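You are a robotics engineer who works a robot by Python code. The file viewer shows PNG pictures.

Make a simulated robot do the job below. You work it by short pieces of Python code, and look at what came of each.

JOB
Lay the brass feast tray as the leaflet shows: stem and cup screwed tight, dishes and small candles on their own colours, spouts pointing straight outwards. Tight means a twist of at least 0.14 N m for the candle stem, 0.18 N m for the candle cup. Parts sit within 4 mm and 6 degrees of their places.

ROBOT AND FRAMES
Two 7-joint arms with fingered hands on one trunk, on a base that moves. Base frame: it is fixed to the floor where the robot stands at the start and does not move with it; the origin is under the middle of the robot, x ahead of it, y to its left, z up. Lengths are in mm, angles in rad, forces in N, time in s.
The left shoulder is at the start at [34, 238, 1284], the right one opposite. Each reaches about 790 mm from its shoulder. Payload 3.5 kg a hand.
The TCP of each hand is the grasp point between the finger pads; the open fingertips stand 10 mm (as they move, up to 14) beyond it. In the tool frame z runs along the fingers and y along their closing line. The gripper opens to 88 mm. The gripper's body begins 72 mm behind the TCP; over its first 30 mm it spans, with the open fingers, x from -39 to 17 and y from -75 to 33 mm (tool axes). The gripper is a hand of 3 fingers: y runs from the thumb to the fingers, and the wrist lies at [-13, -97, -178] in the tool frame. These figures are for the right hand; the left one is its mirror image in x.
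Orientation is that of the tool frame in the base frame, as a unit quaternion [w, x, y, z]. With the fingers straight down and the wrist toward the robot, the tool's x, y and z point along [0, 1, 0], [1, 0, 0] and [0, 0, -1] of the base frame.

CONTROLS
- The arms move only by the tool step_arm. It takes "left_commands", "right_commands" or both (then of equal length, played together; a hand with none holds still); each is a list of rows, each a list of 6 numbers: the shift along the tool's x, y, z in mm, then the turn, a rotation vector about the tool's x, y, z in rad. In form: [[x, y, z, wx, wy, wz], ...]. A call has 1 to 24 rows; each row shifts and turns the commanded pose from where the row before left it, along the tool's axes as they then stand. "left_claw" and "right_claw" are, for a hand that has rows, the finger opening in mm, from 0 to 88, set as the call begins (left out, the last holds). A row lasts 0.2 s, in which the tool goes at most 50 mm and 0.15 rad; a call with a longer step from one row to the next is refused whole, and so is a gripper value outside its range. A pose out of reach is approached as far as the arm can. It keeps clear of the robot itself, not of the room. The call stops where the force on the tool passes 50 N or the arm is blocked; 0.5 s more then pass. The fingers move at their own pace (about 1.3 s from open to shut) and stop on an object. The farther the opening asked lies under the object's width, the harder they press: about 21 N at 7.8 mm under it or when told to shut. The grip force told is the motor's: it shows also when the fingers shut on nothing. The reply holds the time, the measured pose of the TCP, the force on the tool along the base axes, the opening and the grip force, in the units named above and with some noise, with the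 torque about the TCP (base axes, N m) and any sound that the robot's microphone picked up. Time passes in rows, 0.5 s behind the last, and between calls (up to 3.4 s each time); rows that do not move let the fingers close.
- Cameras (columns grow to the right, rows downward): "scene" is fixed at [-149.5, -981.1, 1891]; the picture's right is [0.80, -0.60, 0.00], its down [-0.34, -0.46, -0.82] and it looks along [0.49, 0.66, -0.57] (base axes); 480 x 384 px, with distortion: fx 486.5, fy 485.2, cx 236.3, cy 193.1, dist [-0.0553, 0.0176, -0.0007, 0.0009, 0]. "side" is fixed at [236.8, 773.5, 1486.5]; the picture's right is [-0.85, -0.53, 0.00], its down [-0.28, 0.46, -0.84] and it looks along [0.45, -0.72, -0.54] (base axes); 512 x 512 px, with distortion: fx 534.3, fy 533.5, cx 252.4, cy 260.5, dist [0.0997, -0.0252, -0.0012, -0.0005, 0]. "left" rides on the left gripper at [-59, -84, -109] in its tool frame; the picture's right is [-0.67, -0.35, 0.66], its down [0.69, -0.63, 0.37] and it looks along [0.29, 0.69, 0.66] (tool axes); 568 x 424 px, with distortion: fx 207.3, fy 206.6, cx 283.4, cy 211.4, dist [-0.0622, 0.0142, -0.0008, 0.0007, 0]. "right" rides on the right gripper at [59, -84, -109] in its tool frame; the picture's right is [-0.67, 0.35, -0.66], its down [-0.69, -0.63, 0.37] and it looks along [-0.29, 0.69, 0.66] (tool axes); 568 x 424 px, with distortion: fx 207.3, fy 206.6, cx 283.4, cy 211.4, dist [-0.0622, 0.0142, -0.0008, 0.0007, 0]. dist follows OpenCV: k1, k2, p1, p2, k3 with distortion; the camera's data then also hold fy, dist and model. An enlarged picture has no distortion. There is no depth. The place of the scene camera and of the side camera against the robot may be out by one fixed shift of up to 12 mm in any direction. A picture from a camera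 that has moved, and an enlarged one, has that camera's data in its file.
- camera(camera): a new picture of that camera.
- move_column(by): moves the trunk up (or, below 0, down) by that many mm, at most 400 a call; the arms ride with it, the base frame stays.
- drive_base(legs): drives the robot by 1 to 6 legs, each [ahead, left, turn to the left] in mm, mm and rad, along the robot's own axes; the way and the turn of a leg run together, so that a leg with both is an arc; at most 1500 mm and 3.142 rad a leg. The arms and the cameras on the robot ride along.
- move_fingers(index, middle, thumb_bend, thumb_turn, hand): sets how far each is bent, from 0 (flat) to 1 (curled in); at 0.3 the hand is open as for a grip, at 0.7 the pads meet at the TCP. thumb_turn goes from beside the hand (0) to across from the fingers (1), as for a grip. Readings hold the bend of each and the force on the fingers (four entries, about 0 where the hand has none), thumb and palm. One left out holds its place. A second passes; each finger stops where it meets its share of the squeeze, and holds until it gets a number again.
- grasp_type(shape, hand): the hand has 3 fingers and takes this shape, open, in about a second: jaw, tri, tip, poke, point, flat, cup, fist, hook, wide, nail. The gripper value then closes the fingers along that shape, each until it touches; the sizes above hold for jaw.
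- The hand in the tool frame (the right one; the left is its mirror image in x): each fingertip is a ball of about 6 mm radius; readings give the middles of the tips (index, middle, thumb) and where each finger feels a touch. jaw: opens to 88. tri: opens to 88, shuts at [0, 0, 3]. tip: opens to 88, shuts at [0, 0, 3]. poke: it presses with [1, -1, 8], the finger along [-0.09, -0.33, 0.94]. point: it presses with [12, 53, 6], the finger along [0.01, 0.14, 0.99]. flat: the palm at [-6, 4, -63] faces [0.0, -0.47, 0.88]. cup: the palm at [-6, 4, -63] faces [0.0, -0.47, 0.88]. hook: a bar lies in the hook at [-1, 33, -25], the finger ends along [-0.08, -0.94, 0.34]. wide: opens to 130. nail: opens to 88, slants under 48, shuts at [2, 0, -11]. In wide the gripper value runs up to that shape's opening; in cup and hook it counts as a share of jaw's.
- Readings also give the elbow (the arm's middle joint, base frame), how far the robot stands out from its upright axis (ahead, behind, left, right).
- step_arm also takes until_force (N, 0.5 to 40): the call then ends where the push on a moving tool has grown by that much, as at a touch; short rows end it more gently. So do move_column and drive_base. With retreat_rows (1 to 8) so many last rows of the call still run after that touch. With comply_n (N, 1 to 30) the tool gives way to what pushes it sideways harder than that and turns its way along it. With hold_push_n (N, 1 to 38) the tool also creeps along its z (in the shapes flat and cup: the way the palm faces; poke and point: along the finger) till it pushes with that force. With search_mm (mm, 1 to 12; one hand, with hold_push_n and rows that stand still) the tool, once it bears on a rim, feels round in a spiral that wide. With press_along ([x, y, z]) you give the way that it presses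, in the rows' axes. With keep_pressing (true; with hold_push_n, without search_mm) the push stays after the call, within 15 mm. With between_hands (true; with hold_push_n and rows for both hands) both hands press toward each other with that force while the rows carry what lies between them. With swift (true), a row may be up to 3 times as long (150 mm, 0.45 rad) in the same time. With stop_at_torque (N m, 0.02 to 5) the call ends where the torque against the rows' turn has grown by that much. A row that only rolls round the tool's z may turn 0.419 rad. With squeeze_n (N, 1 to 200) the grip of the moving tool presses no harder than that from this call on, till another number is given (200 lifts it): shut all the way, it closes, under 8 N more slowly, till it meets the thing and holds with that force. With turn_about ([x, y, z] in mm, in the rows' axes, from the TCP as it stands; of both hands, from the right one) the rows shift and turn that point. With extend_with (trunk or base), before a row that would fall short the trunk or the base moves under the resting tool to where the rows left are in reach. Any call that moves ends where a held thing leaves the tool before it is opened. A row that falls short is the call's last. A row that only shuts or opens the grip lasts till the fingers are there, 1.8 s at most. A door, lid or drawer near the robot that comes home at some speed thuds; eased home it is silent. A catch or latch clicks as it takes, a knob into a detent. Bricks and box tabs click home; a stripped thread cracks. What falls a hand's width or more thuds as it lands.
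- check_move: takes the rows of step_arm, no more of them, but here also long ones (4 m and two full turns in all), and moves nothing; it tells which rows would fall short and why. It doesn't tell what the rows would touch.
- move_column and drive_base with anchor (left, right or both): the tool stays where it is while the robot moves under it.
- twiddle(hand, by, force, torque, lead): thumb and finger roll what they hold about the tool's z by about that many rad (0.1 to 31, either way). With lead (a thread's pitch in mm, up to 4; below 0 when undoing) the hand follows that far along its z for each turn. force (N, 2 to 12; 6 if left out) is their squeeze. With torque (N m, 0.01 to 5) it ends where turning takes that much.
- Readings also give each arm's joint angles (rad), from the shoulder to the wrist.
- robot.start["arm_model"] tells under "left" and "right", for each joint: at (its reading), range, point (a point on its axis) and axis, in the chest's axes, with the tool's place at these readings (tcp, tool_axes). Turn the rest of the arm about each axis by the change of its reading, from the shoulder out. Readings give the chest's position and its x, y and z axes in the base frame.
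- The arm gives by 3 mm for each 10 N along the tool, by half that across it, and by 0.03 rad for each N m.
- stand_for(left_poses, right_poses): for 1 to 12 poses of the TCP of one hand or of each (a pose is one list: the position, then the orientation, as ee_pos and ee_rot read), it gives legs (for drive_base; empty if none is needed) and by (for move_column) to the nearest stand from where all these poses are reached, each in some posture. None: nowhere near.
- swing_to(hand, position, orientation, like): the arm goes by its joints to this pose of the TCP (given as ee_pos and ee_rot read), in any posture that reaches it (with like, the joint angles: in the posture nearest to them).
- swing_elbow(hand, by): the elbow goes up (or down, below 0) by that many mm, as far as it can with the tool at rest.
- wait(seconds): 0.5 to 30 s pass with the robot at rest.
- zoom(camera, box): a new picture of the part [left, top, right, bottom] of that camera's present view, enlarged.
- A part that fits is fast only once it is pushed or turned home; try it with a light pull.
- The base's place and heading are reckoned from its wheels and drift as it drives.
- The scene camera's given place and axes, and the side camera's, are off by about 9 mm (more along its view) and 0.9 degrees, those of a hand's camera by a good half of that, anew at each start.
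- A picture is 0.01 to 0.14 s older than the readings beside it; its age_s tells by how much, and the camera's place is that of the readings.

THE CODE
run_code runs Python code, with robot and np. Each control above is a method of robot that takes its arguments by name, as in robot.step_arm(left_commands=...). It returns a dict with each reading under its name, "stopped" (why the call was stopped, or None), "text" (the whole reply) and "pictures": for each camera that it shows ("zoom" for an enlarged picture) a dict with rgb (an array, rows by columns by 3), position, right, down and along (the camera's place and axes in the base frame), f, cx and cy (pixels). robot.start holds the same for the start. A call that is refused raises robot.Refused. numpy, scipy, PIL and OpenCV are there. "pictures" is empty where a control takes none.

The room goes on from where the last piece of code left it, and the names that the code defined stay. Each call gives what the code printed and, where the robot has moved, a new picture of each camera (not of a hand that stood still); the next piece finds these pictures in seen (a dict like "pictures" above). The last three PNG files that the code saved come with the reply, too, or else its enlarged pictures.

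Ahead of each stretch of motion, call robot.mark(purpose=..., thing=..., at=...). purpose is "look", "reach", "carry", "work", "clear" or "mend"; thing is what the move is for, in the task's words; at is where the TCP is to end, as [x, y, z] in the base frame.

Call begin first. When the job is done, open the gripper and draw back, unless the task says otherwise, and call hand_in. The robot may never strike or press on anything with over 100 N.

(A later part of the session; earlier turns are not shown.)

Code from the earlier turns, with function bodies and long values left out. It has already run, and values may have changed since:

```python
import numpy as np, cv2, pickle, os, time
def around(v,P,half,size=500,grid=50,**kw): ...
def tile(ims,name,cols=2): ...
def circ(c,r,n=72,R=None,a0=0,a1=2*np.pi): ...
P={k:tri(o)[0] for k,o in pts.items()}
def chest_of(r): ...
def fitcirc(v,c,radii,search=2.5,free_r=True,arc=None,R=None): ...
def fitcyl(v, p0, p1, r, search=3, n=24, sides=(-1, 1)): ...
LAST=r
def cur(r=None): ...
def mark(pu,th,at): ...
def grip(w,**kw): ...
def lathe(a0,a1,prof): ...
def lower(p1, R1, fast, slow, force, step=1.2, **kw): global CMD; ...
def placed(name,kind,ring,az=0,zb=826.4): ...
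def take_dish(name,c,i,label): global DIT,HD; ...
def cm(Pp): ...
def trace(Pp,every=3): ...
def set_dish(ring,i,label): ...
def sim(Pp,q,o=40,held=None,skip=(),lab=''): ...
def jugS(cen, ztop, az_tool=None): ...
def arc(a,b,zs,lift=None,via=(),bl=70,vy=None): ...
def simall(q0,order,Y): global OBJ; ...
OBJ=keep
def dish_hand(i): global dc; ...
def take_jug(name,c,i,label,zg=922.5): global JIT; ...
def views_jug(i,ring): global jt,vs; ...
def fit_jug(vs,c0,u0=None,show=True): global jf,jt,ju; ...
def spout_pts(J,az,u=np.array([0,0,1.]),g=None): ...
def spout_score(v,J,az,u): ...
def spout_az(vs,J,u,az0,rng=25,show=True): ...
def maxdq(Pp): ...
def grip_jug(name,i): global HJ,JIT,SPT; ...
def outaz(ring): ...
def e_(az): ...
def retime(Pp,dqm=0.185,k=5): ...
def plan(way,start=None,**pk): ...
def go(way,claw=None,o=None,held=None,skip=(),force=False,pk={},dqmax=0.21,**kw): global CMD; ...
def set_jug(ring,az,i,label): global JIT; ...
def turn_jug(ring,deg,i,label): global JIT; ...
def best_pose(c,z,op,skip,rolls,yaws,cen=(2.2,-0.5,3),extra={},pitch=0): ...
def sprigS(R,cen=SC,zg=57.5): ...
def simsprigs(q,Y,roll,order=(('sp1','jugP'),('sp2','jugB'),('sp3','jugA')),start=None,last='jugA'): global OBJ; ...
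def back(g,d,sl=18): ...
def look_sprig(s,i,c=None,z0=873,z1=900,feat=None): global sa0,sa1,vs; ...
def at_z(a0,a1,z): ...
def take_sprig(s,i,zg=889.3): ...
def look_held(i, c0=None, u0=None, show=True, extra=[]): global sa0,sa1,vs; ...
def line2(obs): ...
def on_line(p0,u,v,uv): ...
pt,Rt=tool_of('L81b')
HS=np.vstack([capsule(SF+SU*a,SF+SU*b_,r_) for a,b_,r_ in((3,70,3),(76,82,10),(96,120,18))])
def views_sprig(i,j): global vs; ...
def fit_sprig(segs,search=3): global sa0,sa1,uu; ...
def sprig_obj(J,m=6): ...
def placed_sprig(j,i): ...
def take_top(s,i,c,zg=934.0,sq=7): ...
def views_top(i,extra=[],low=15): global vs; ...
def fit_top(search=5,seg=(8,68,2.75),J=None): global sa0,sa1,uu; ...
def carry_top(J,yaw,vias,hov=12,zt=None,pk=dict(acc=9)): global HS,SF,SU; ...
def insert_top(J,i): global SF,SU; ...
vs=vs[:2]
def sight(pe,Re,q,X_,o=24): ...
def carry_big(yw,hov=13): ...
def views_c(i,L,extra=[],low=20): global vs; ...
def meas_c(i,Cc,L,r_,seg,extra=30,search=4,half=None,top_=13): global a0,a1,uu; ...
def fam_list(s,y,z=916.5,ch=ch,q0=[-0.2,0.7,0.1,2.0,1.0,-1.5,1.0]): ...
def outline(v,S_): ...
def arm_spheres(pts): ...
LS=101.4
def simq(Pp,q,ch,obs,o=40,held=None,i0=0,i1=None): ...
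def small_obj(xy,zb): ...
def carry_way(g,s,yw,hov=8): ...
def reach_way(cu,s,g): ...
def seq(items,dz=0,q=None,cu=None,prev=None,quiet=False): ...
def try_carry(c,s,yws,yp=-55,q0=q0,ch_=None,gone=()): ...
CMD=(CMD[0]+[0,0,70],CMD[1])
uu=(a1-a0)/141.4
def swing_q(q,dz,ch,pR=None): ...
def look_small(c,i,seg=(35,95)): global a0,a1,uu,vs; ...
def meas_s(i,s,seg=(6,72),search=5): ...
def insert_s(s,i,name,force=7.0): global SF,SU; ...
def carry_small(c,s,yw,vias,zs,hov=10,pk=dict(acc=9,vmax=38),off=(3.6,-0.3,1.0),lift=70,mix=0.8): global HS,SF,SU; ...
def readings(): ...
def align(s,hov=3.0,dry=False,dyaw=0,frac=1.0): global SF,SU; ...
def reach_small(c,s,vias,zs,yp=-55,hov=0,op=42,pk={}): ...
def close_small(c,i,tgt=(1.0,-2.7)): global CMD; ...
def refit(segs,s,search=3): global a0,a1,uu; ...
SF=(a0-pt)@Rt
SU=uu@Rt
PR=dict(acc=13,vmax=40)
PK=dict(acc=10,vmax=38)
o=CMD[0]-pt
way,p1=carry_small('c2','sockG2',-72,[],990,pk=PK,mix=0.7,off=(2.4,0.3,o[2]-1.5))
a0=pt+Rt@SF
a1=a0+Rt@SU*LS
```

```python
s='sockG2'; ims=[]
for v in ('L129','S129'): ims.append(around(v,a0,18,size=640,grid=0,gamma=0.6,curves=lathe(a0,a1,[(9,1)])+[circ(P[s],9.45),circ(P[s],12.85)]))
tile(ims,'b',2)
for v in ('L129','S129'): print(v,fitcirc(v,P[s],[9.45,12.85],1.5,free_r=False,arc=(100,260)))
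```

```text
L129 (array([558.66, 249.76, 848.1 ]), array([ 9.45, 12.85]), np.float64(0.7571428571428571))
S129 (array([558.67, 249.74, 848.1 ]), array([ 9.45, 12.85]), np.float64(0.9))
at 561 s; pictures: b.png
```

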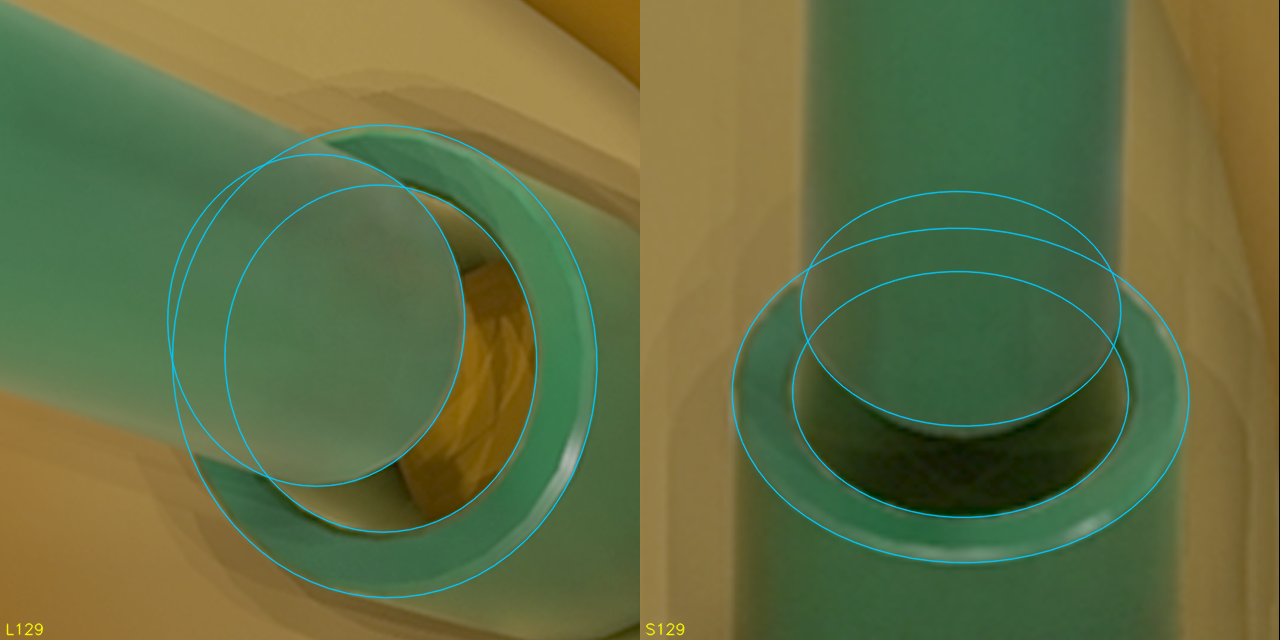

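```python
SF=(a0-pt)@Rt; SU=uu@Rt
d=np.r_[(P[s]-at_z(a0,a1,a0[2]+4))[:2],-0.5]; hh=a0[2]-P[s][2]+21; print(d)
mark('work','small green candle',pt+d-[0,0,hh]); r=lower(CMD[0]+d,CMD[1],0,hh+7,7.0,step=1.7)
views_c(130,LS+13,[P[s]+np.array(x) for x in([22,0,-25],[-22,0,-25],[0,22,-25],[0,-22,-25])])
a0=pt+Rt@SF; a1=a0+Rt@SU*LS; print('predicted off',a0-P[s])
refit({'L130':[(28,72,9)],'S130':[(28,72,9)],'C130':[]},s)
```

```text
[-1.03  1.6  -0.5 ]
t 565.6 stop: stopped in row 19 (left hand): the force on the tool changed by as much as was asked; the commanded pose now lies on the row's line, as far along as the tool got | p [552.9 246.  917.3] yaw -71.8 zaxis [  -1.18  -30.58 -999.53] | F [0.6, 0.1, 1.5] T [0.03, -0.02, -0.01] | open 7.8 grip 12.0 [6.1, 8.7, 0.0, 0.0, 11.2, 0.0]
   tips [[-5.2, 4.5, 2.9], [10.3, 11.5, 2.6], [-0.3, -11.7, 2.0]] elbow [275.3, 449.9, 1168.1] q [-0.752, 0.621, 0.401, 1.923, 1.709, -1.131, -0.728] chest [99.8, 55.4, 1343.6]
    left_touch: [[-1.5, 3.8, 2.4], [9.4, 8.0, 3.2], [1.3, -7.8, 1.3]]
   !! left joints allow a turn about the tool's z of: [4.189, -1.396]
   !! stopped in row 19 (left hand): the force on the tool changed by as much as was asked; the commanded pose now lies on the row's line, as far along as the tool got
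   err [-3.02 -1.99  0.11] [ 0.35 -5.64  2.28]
L130 n,med,max,dp: 2 0.0 0.0 [0.22 0.37 0.31] [ 0.09 -0.98 -0.41] ['sockG2']
   tool [553.91 246.61 917.82] z [   1.18  -29.69 -999.56] read-tool [-1.01 -0.61 -0.52] cmd-tool [2.02 1.38 6.91]
predicted off [  0.4   -0.58 -20.86]
   L130 (28, 72, 9) off [-0.02  0.02] dr -0.11 inl 0.96 
   S130 (28, 72, 9) off [ 0.03 -0.03] dr -0.19 inl 0.96 
   axis [558.72 250.15 827.26] [559.06 248.28 928.64] dir [  3.3  -18.39 999.83]
foot [558.72 250.15 827.26] in tool [ 6.41 -4.46 90.42] grip in tool [ 5.47 -0.31  2.52] lean 1.07 off [  0.11   0.38 -20.84]
at 566 s; pictures: scene, left, side, a.png
```

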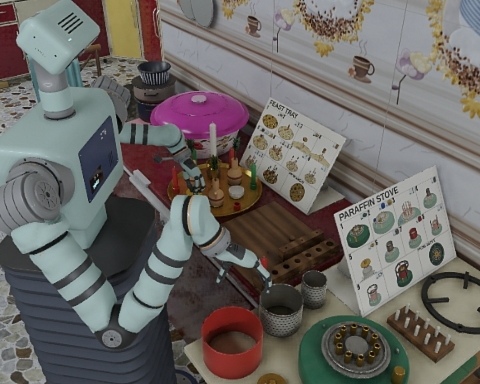

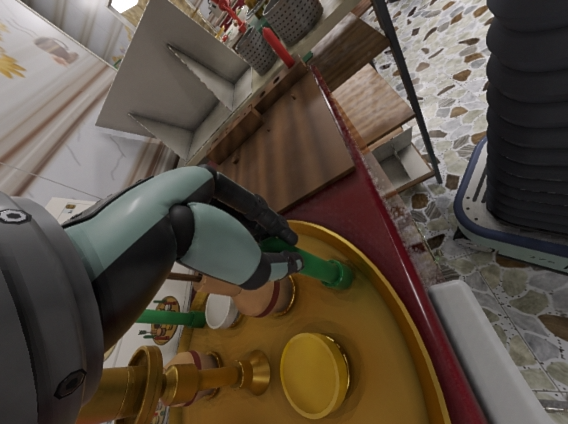

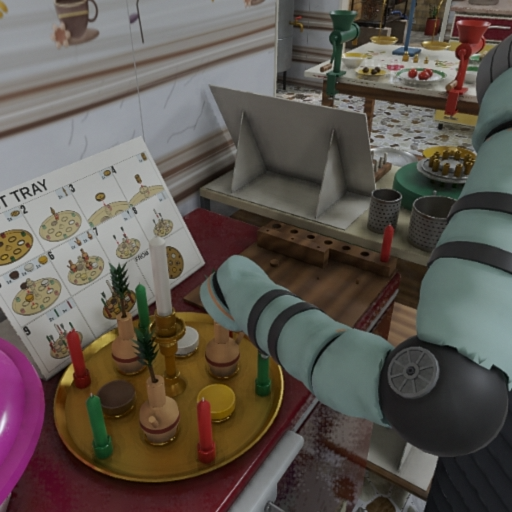

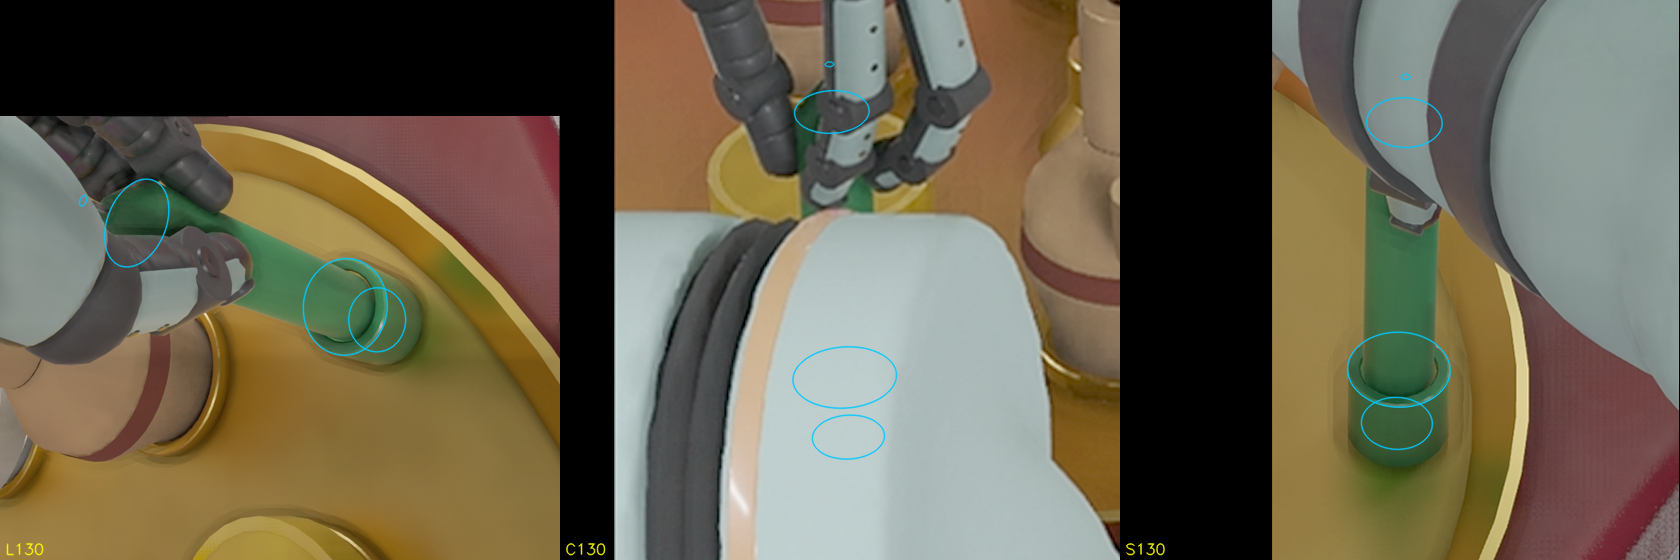

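```python
mark('clear','small green candle',cur()[0]+[0,0,60]); grip(42)
OFF=np.array([3.0,1.3,(CMD[0]-cur()[0])[2]+1.0]); print(OFF); CEN=(1.6,-2.2,3)
for yp in (-45,-20):
    way,gg,q=reach_small('c1','sockG2',[],998,yp=yp,pk=PR)
    try_carry('c1','sockR1',(30,42),yp=yp,q0=q,ch_=chest_of(LAST))
```

```text
t 567.1 stop: None | p [552.7 247.3 917.4] yaw -71.8 zaxis [  -1.18  -30.58 -999.53] | F [-0.3, 0.9, 0.5] T [-0.02, -0.01, 0.0] | open 40.4 grip 0.0 [0.0, 0.0, 0.0, 0.1, 0.1, 0.0]
   tips [[-6.2, 25.6, 3.8], [8.5, 27.0, 3.0], [0.5, -27.5, 3.2]] elbow [275.5, 451.1, 1167.5] q [-0.754, 0.62, 0.401, 1.922, 1.709, -1.131, -0.731] chest [99.7, 55.4, 1343.6]
    left_mean force: [-0.07, 0.12, 0.45]
   !! left joints allow a turn about the tool's z of: [4.189, -1.396]
[3.   1.3  8.33]
n18 ok1 h:26/sjugA/0 a:70/sjugB/0 lim(0.18, 4) q6>1.14 dq0.19 elb[ 395  167 1060] q[ 0.2  0.2 -0.5  1.7  0.4 -1.5  1. ] maxdq 0.19
   to the two candles [10, 10, 13, 30, 40, 60, 86, 115, 149, 181, 147, 114, 84, 55, 38, 26, 10, 8, 8]
   to the rest [27, 27, 27, 33, 48, 65, 84, 99, 122, 150, 166, 150, 140, 131, 126, 95, 81, 65, 58]
every row is in reach
[(555, 247, 924), (555, 247, 933), (555, 247, 954), (555, 241, 986), (553, 210, 996), (551, 178, 999), (549, 146, 999), (547, 112, 999), (544, 74, 1000), (542, 36, 1001), (540, -2, 1001), (537, -40, 1002), (535, -79, 1002), (532, -117, 1003), (530, -154, 999), (528, -182, 981), (528, -183, 955), (528, -183, 939), (528, -183, 932)]
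sockR1 30 n15 ok1 h:23/sjugA/14 a:70/sjugA/15 c:26/sockR1/12 lim(0.38, 4) q6>1.70 dq0.11 elb[ 346  269 1054] q[-0.1  0.3  0.3  1.9  0.3 -1.8  1.5]
sockR1 42 n16 ok1 h:23/sjugA/16 a:81/sjugA/16 c:26/sockR1/13 lim(0.4, 4) q6>1.70 dq0.12 elb[ 348  235 1049] q[-0.   0.2  0.4  1.8  0.2 -1.9  1.7]
n19 ok1 h:26/sjugA/0 a:70/sjugB/0 lim(0.14, 4) q6>1.13 dq0.19 elb[ 352  129 1055] q[ 0.2  0.  -0.4  1.7  0.1 -1.7  1.4] maxdq 0.19
   to the two candles [10, 10, 13, 29, 38, 53, 73, 96, 123, 155, 184, 151, 120, 89, 62, 42, 25, 10, 8, 8]
   to the rest [27, 27, 27, 33, 45, 58, 74, 92, 109, 131, 161, 167, 150, 139, 132, 126, 102, 81, 65, 58]
every row is in reach
[(555, 247, 924), (555, 247, 933), (555, 247, 954), (555, 241, 985), (553, 214, 995), (552, 188, 998), (550, 162, 999), (549, 135, 999), (547, 106, 1000), (545, 72, 1000), (542, 34, 1001), (540, -3, 1001), (538, -41, 1002), (536, -79, 1002), (533, -118, 1003), (531, -155, 999), (529, -181, 981), (529, -183, 955), (529, -183, 939), (529, -183, 932)]
sockR1 30 n15 ok1 h:23/sjugA/14 a:71/sjugA/15 c:26/sockR1/12 lim(0.35, 2) q6>1.75 dq0.11 elb[ 341  258 1051] q[-0.1  0.2  0.4  1.9  0.3 -1.8  1.5]
sockR1 42 n15 ok1 h:23/sjugA/15 a:81/sjugA/15 c:26/sockR1/12 lim(0.34, 2) q6>1.87 dq0.10 elb[ 345  225 1047] q[-0.   0.1  0.4  1.8  0.2 -1.9  1.6]
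at 567 s; pictures: scene, left, side
```

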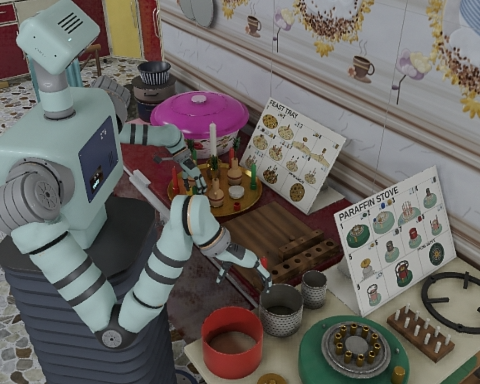

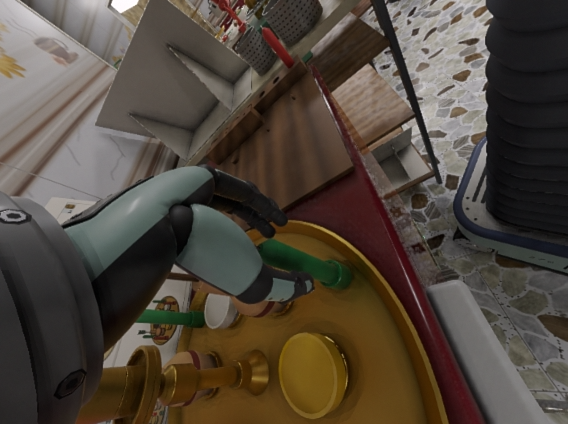

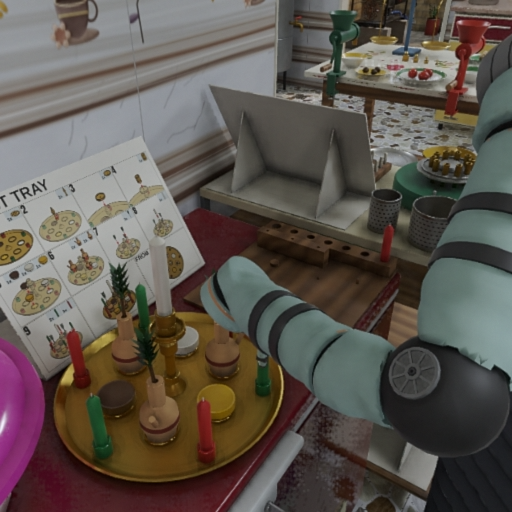

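```python
way,gg,q=reach_small('c1','sockG2',[],998,yp=-50,pk=PR)
mark('reach','small red candle',gg[0]-OFF); r=go(way,skip=('c1','psockG2'),o=42,pk=PR)
look_small('c1',131,seg=(32,80))
```

```text
n18 ok1 h:26/sjugA/0 a:70/sjugB/0 lim(0.19, 4) q6>1.14 dq0.18 elb[ 402  173 1062] q[ 0.2  0.2 -0.5  1.7  0.5 -1.5  0.9] maxdq 0.18
   to the two candles [10, 10, 13, 29, 40, 60, 87, 117, 152, 177, 143, 111, 81, 53, 36, 26, 10, 8, 8]
   to the rest [27, 27, 27, 33, 47, 65, 85, 100, 123, 151, 164, 149, 139, 130, 124, 94, 81, 65, 58]
every row is in reach
[(555, 247, 924), (555, 247, 933), (555, 247, 954), (555, 241, 985), (553, 210, 996), (551, 177, 999), (549, 144, 999), (547, 108, 1000), (544, 71, 1000), (542, 32, 1001), (539, -5, 1001), (537, -43, 1002), (534, -81, 1002), (532, -119, 1003), (530, -155, 999), (528, -182, 980), (528, -183, 955), (528, -183, 939), (528, -183, 932)]
rows 18 ik True {'hand': (24.2, 'sjugA', 'row2', 99), 'arm': (71.4, 'sjugB', 'row0', 0), 'held': (999,)} end elbow [ 412.43  175.13 1066.13] q [ 0.25  0.27 -0.49  1.75  0.49 -1.49  0.95]
   max dq 0.18
t 571.6 stop: None | p [ 524.6 -184.2  922.3] yaw -50.1 zaxis [   7.52    2.73 -999.97] | F [0.2, 0.6, 0.2] T [0.0, 0.02, -0.01] | open 40.9 grip 0.0 [0.0, 0.0, 0.1, 0.0, 0.0, 0.0]
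   tips [[-6.2, 25.6, 3.8], [8.5, 27.0, 3.0], [0.5, -27.5, 3.2]] elbow [401.8, 175.2, 1059.8] q [0.223, 0.248, -0.483, 1.754, 0.442, -1.471, 0.929] chest [101.1, 53.3, 1343.0]
   !! left joints allow a turn about the tool's z of: [4.887, -0.698]
   err [ -3.86  -0.22 -10.03] [ 2.74 -7.52 -2.13]
   (no features) tool [ 525.42 -184.27  923.77] cmd-tool [3.04 0.3  8.56]
   L131 (32, 80, 9) off [-0.02  0.01] dr -0.04 inl 1.00 
   C131 (32, 80, 9) off [ 1.04 -0.47] dr 0.00 inl 0.27 X
   axis [ 525.35 -182.23  831.6 ] [ 525.35 -182.24  933.  ] dir [  -0.02   -0.07 1000.  ]
axis at grip height in tool [ 1.23 -1.62  2.77] foot in tool [ 0.56 -1.9  92.17] lean 0.00
at 572 s; pictures: scene, left, side, a.png
```

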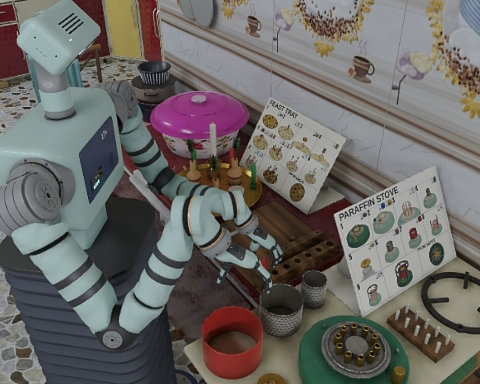

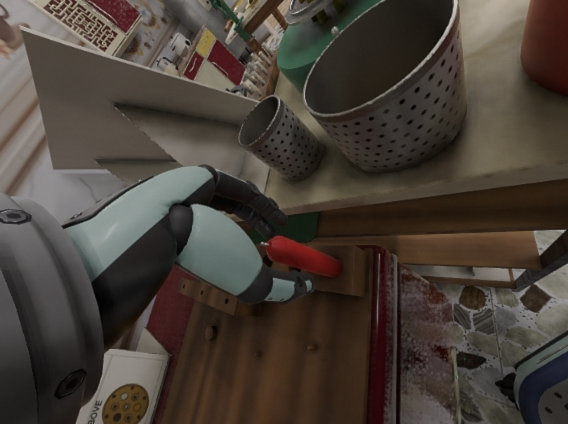

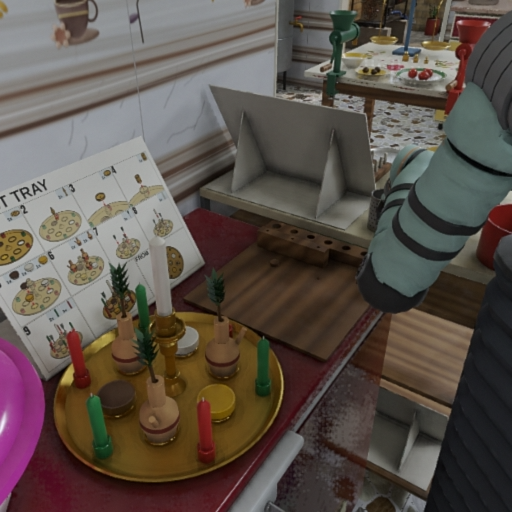

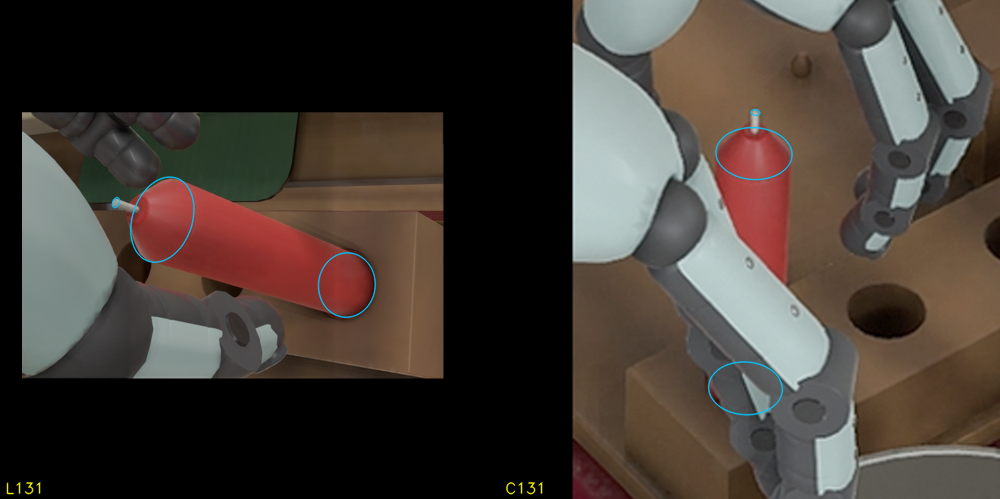

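```python
close_small('c1',132,tgt=(1.2,-2.0)); o=CMD[0]-pt; print(o)
way,p1=carry_small('c1','sockR1',38,[],995,pk=PK,mix=0.6,off=(3.2,0.5,o[2]-1.0),hov=11)
```

```text
trim [0.03 0.38]
t 574.3 stop: None | p [ 524.6 -184.3  922.2] yaw -50.1 zaxis [   6.84    4.61 -999.97] | F [0.1, -0.4, -0.1] T [0.01, 0.0, -0.02] | open 11.1 grip 10.0 [5.5, 3.5, 0.0, 0.0, 8.3, 0.1]
   tips [[-5.9, 11.5, 2.8], [8.8, 10.9, 3.7], [0.1, -11.4, 2.9]] elbow [401.8, 175.2, 1059.8] q [0.223, 0.248, -0.483, 1.752, 0.442, -1.471, 0.929] chest [101.2, 53.3, 1343.0]
    left_mean force: [0.07, -0.17, 0.0]
    left_touch: [[-3.6, 6.8, 2.6], [7.1, 8.2, 3.0], [0.4, -8.9, 1.7]]
   !! left joints allow a turn about the tool's z of: [4.887, -0.698]
   (no features) tool [ 525.42 -184.31  923.66] cmd-tool [3.04 0.34 8.67]
   L132 (32, 72, 9) off [-0.01  0.03] dr -0.08 inl 0.96 
   C132 (32, 72, 9) off [0.87 0.94] dr 0.20 inl 0.27 X
   axis [ 525.51 -181.59  831.61] [ 525.15 -183.02  933.  ] dir [ -3.6  -14.06 999.89]
axis at grip height in tool [ 0.75 -1.27  2.67] foot in tool [ 1.09 -2.22 92.06] lean 0.83
[3.04 0.34 8.67]
n18 ok1 h:30/sjugA/18 a:98/sjugA/18 c:51/sockR1/15 lim(0.37, 4) q6>1.49 dq0.12 elb[ 361  233 1051] q[-0.   0.2  0.4  1.9  0.3 -2.   1.6] maxdq 0.12
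n14 ok1 h:30/sjugA/14 a:98/sjugA/14 lim(0.37, 4) q6>1.84 dq0.08 elb[ 361  233 1050] q[-0.   0.2  0.4  1.9  0.3 -2.   1.6]
  seated: n1 ok1 h:28/sjugA/1 a:81/sjugA/1 lim(0.6, 2) q6>1.90 dq0.12 elb[ 354  246 1051] q[-0.1  0.2  0.3  1.8  0.2 -1.9  1.7]
  sight [71, 77] [32, 42]
every row is in reach
[(528, -183, 932), (528, -183, 940), (528, -183, 957), (529, -181, 983), (541, -155, 1000), (554, -126, 1001), (568, -96, 1000), (581, -67, 999), (595, -38, 999), (608, -8, 998), (621, 20, 998), (635, 50, 997), (648, 79, 996), (662, 109, 996), (675, 137, 995), (685, 160, 991), (691, 173, 977), (691, 173, 964), (691, 173, 958)]
at 574 s; pictures: scene, left, side, a.png
```

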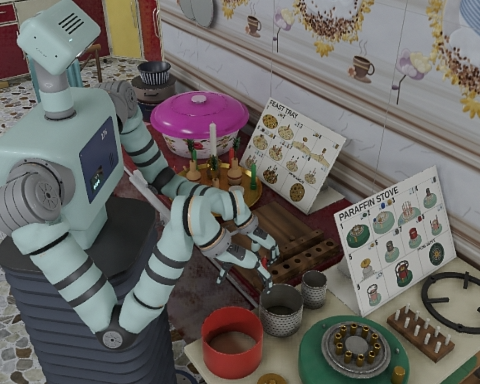

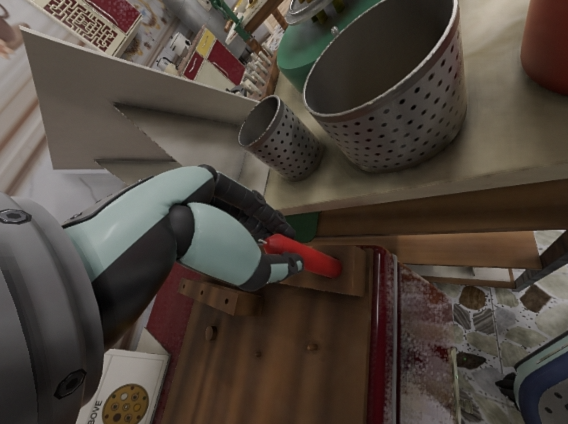

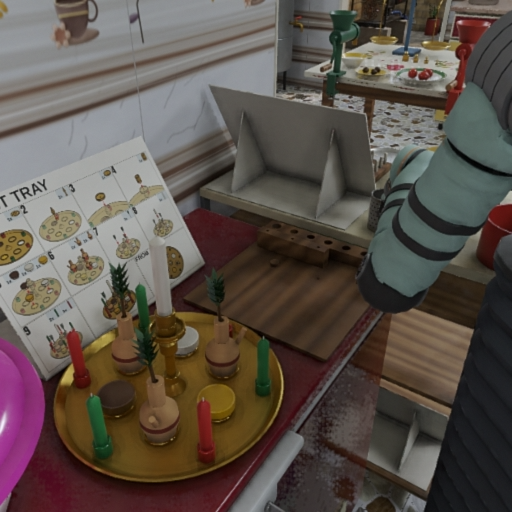

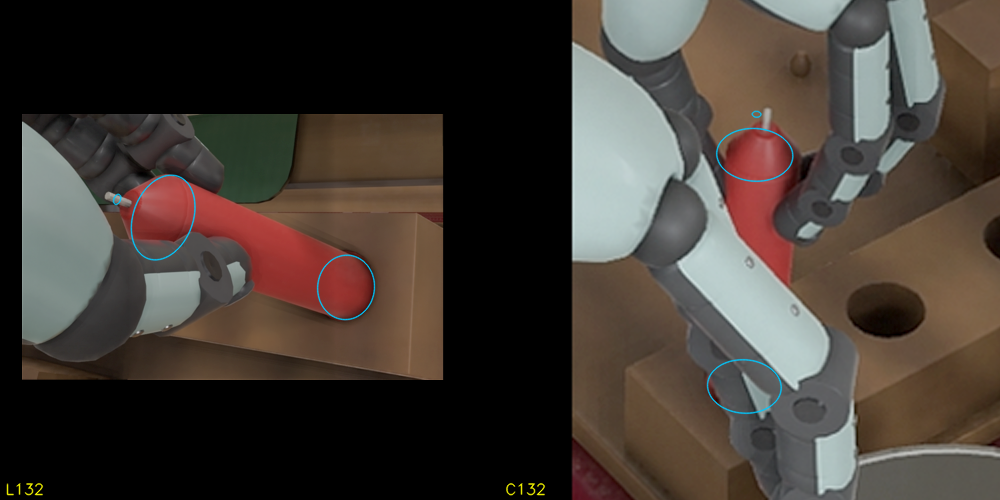

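```python
OBJ.pop('c1'); mark('carry','small red candle',p1-[3,0,40]); r=go(way,held=HS,skip=('cblock',),pk=PK,o=22)
meas_s(133,'sockR1',search=7)
```

```text
rows 18 ik True {'hand': (30.0, 'sjugA', 'row18', 100), 'arm': (97.8, 'sjugA', 'row18', 5), 'held': (18.7, 'sockR1', 'row18', 0)} end elbow [ 361.33  233.1  1050.56] q [-0.    0.2   0.39  1.91  0.28 -2.04  1.64]
   max dq 0.12
t 578.3 stop: None | p [688.6 172.5 949.9] yaw 37.6 zaxis [ -13.69   40.16 -999.1 ] | F [0.9, 0.3, 0.1] T [-0.02, 0.03, 0.01] | open 11.1 grip 12.4 [6.0, 4.8, 0.0, 0.0, 9.5, 0.1]
   tips [[-5.0, 9.6, 2.8], [9.5, 10.9, 2.5], [0.1, -11.4, 2.9]] elbow [362.1, 250.4, 1052.5] q [-0.042, 0.25, 0.323, 1.909, 0.332, -2.049, 1.717] chest [101.5, 54.5, 1343.7]
    left_touch: [[-3.8, 7.0, 4.0], [8.4, 7.9, 2.2], [1.0, -8.4, 2.2]]
   !! left joints allow a turn about the tool's z of: [5.76, -1.92]
   err [-2.97 -1.23 -8.89] [ 2.18 -1.19 -6.56]
L133 n,med,max,dp: 3 0.01 0.0 [-0.15 -0.02  0.71] [ 1.02 -0.08  0.46] ['sockR3', 'sockG2', 'sockG1']
   tool [688.13 172.85 951.78] z [ -14.73   42.51 -998.99] read-tool [ 0.47 -0.35 -1.88] cmd-tool [3.44 0.89 7.01]
   L133 (6, 72, 9) off [-0.   -0.01] dr -0.01 inl 0.94 
   C133 (6, 72, 9) off [ 0.06 -0.01] dr -0.23 inl 0.77 
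   S133 (6, 72, 9) off [-0.09 -0.08] dr 0.14 inl 0.54 
   axis [684.05 177.56 859.84] [687.45 174.76 961.15] dir [ 33.51 -27.61 999.06]
foot [684.05 177.56 859.84] in tool [ 2.3  -1.66 92.11] lean 2.49 off [-0.92  2.84 11.75]
real arm clearance (np.float64(94.48187012791306), 'sjugA') hand (np.float64(28.406650461230463), 'sjugA')
at 578 s; pictures: scene, left, side, a.png
```

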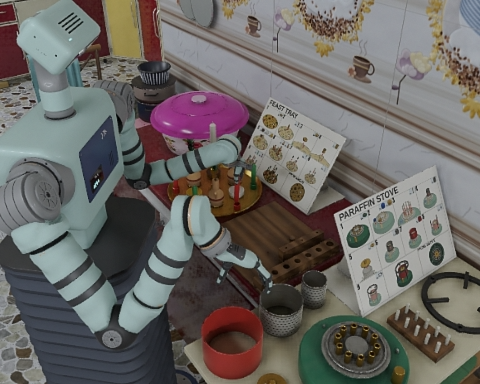

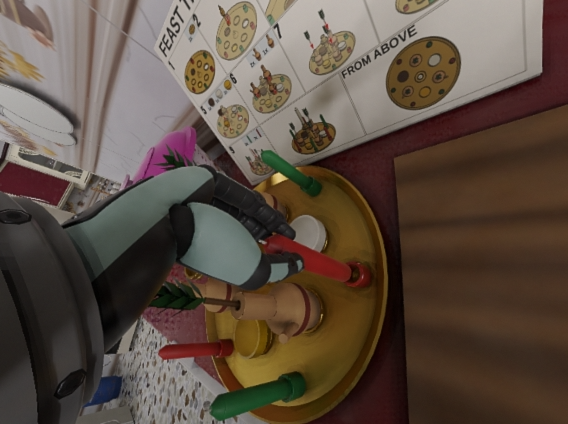

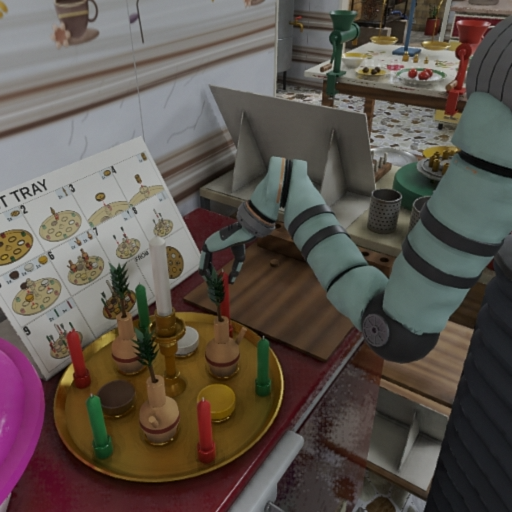

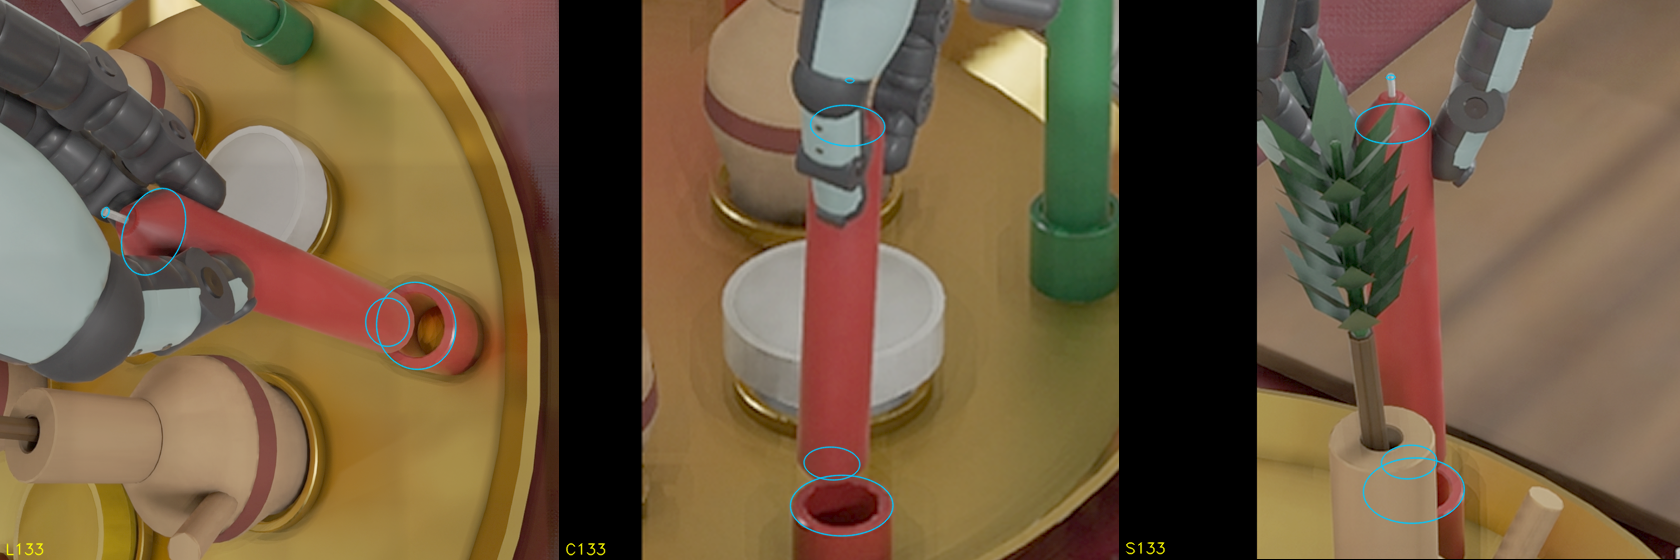

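```python
s='sockR1'; align(s,hov=3.3); views_c(134,LS+13,[P[s]+np.array(x) for x in([22,0,-25],[-22,0,-25],[0,22,-25],[0,-22,-25])])
a0=pt+Rt@SF; a1=a0+Rt@SU*LS; uu=(a1-a0)/LS; print('predicted off',a0-P[s])
print(fitcyl('S134',a0+uu*12,a0+uu*72,9,2,sides=(1,)))
refit({'L134':[(6,72,9)],'C134':[(6,60,9)],'S134':[(14,72,9,(1,))]},s)
ims=[around(v,a0,18,size=520,grid=0,gamma=0.6,curves=lathe(a0,a1,[(9,1)])+[circ(P[s],9.45),circ(P[s],12.85)]) for v in vs]; tile(ims,'b',3)
```

```text
move [-2.17 -0.3  -8.27]
n1 ok1 h:24/sjugA/1 a:79/sjugA/1 lim(0.61, 4) q6>1.88 dq0.09 elb[ 354  267 1055] q[-0.1  0.3  0.3  1.8  0.3 -1.9  1.8]
rows 3 ik True {'hand': (25.1, 'sjugA', 'row3', 100), 'arm': (92.3, 'sjugA', 'row3', 5), 'held': (999,)} end elbow [ 359.33  257.77 1054.32] q [-0.06  0.26  0.32  1.91  0.32 -1.99  1.73]
   max dq 0.03
t 579.3 stop: None | p [686.8 171.  942.3] yaw 37.8 zaxis [  24.92   14.51 -999.58] | F [0.5, 0.1, -0.3] T [0.0, -0.03, 0.0] | open 11.3 grip 11.5 [7.0, 5.2, 0.0, 0.0, 10.2, 0.1]
   tips [[-5.0, 9.6, 2.8], [9.5, 10.9, 2.5], [0.1, -11.4, 2.9]] elbow [352.7, 262.0, 1053.8] q [-0.084, 0.255, 0.298, 1.915, 0.304, -1.963, 1.738] chest [101.5, 54.7, 1343.7]
    left_touch: [[-3.5, 7.2, 2.7], [7.3, 7.5, 3.4], [0.4, -7.9, 2.4]]
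   !! left joints allow a turn about the tool's z of: [5.76, -2.094]
   err [-2.6  -2.44 -8.23] [ 4.33 -6.5  -4.27]
L134 n,med,max,dp: 2 0.01 0.0 [-0.68  0.01  0.28] [ 0.15  0.46 -0.52] ['sockR1', 'sockG1']
   tool [686.29 171.95 943.43] z [  23.66   14.77 -999.61] read-tool [ 0.51 -0.95 -1.13] cmd-tool [3.11 1.48 7.1 ]
predicted off [ 0.78 -0.61  3.21]
{'q0': array([685.38, 173.88, 863.3 ]), 'q1': array([685.5 , 174.2 , 923.31]), 'e': array([-0.8 , -0.59, -0.  ]), 'C': array([ 237.92,  775.31, 1476.51]), 'dr': np.float64(1.3618001268972666e-09), 'inl': np.float64(0.4166666666666667), 'off': array([ 0.38, -0.13]), 'view': 'S134', 'mmpx': np.float64(0.2947160250441495)}
   L134 (6, 72, 9) off [-0.03  0.01] dr 0.00 inl 0.92 
   C134 (6, 60, 9) off [ 0.36 -0.14] dr -0.24 inl 0.90 
   S134 (14, 72, 9, (1,)) off [-0.09  0.02] dr -0.00 inl 0.71 
   axis [685.82 174.34 851.31] [685.31 174.3  952.7 ] dir [ -5.1   -0.46 999.99]
foot [685.82 174.34 851.31] in tool [ 2.43 -1.46 92.11] grip in tool [2.43 0.6  4.14] lean 0.29 off [ 0.85 -0.38  3.21]
at 579 s; pictures: scene, left, side, a.png, b.png
```

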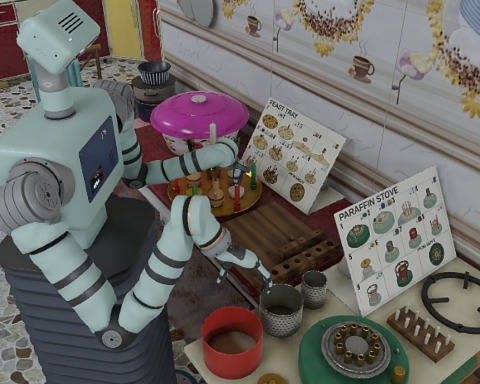

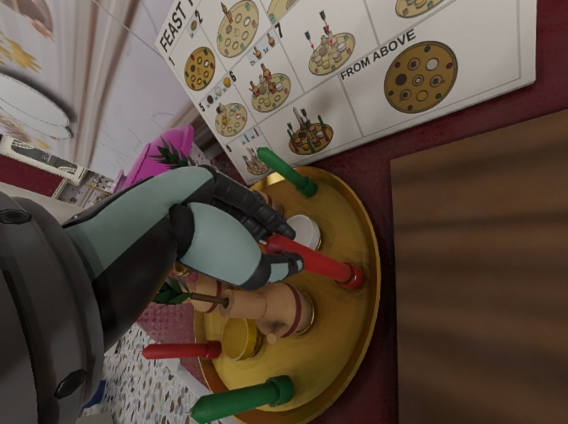

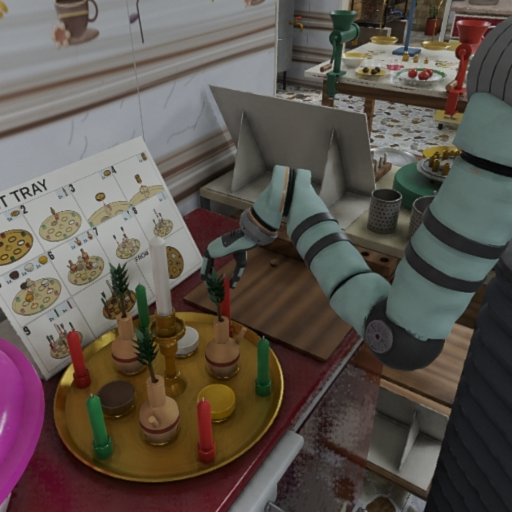

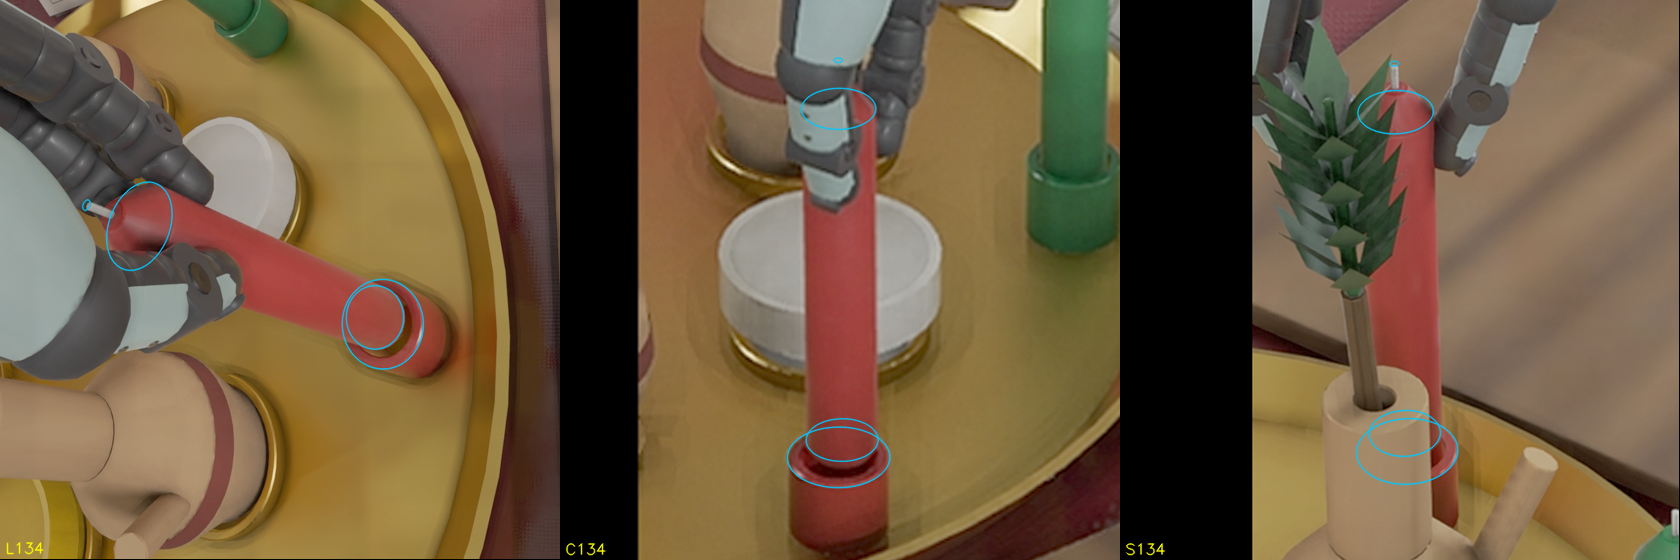

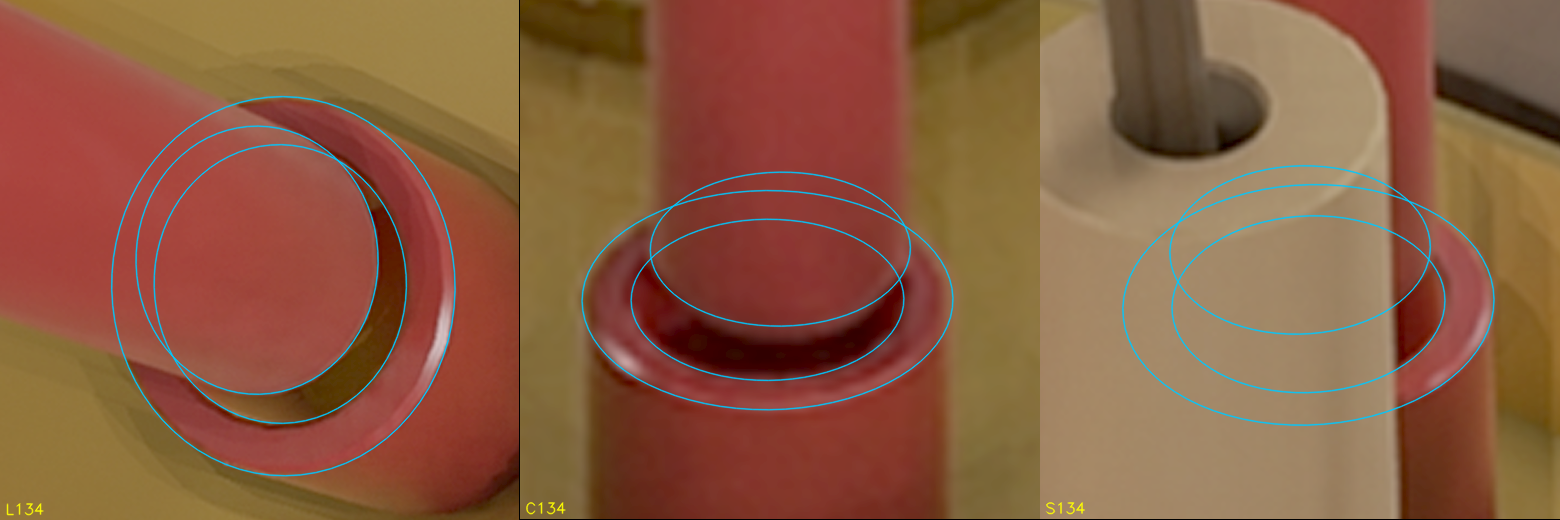

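```python
SF=(a0-pt)@Rt; SU=uu@Rt
d=np.r_[(P[s]-at_z(a0,a1,a0[2]+4))[:2]+[0.1,0.15],-0.5]; hh=a0[2]-P[s][2]+21; print(d)
mark('work','small red candle',pt+d-[0,0,hh]); r=lower(CMD[0]+d,CMD[1],0,hh+7,7.0,step=1.7)
views_c(135,LS+13,[P[s]+np.array(x) for x in([22,0,-25],[-22,0,-25],[0,22,-25],[0,-22,-25])])
a0=pt+Rt@SF; a1=a0+Rt@SU*LS; print('predicted off',a0-P[s])
refit({'L135':[(28,72,9)],'C135':[(28,60,9)],'S135':[(34,72,9,(1,))]},s)
```

```text
[-0.73  0.53 -0.5 ]
t 583.7 stop: stopped in row 19 (left hand): the force on the tool changed by as much as was asked; the commanded pose now lies on the row's line, as far along as the tool got | p [687.6 173.7 919.4] yaw 37.8 zaxis [  24.92   14.51 -999.58] | F [0.8, -0.1, 0.4] T [0.0, -0.02, 0.0] | open 11.6 grip 12.9 [7.8, 5.9, 0.0, 0.0, 11.4, 0.0]
   tips [[-5.3, 8.9, 3.0], [9.0, 9.6, 3.0], [0.1, -11.4, 2.9]] elbow [349.3, 266.2, 1053.6] q [-0.101, 0.264, 0.269, 1.848, 0.26, -1.869, 1.749] chest [101.2, 54.6, 1343.7]
    left_touch: [[-3.1, 6.9, 3.0], [7.3, 7.6, 3.0], [1.3, -9.5, 2.1]]
   !! left joints allow a turn about the tool's z of: [1.571, -1.92]
   !! stopped in row 19 (left hand): the force on the tool changed by as much as was asked; the commanded pose now lies on the row's line, as far along as the tool got
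   err [-1.07 -0.27  0.58] [ 4.33 -6.5  -4.27]
L135 n,med,max,dp: 2 0.01 0.0 [-0.79  0.37  0.02] [ 0.06  0.93 -0.59] ['sockR1', 'sockG1']
   tool [686.31 173.55 919.31] z [  24.33   14.47 -999.6 ] read-tool [1.29 0.15 0.09] cmd-tool [2.36 0.42 8.32]
predicted off [  0.94   1.19 -20.91]
   L135 (28, 72, 9) off [ 0.   -0.02] dr -0.01 inl 0.90 
   C135 (28, 60, 9) off [0.61 0.13] dr -0.16 inl 0.83 
   S135 (34, 72, 9, (1,)) off [ 0.32 -0.09] dr -0.00 inl 0.62 
   axis [685.3  174.66 827.18] [685.23 175.9  928.57] dir [ -0.77  12.2  999.93]
foot [685.3  174.66 827.18] in tool [ 1.82 -2.71 92.08] grip in tool [2.4  0.37 4.14] lean 0.70 off [  0.33  -0.06 -20.92]
at 584 s; pictures: scene, left, side, a.png
```

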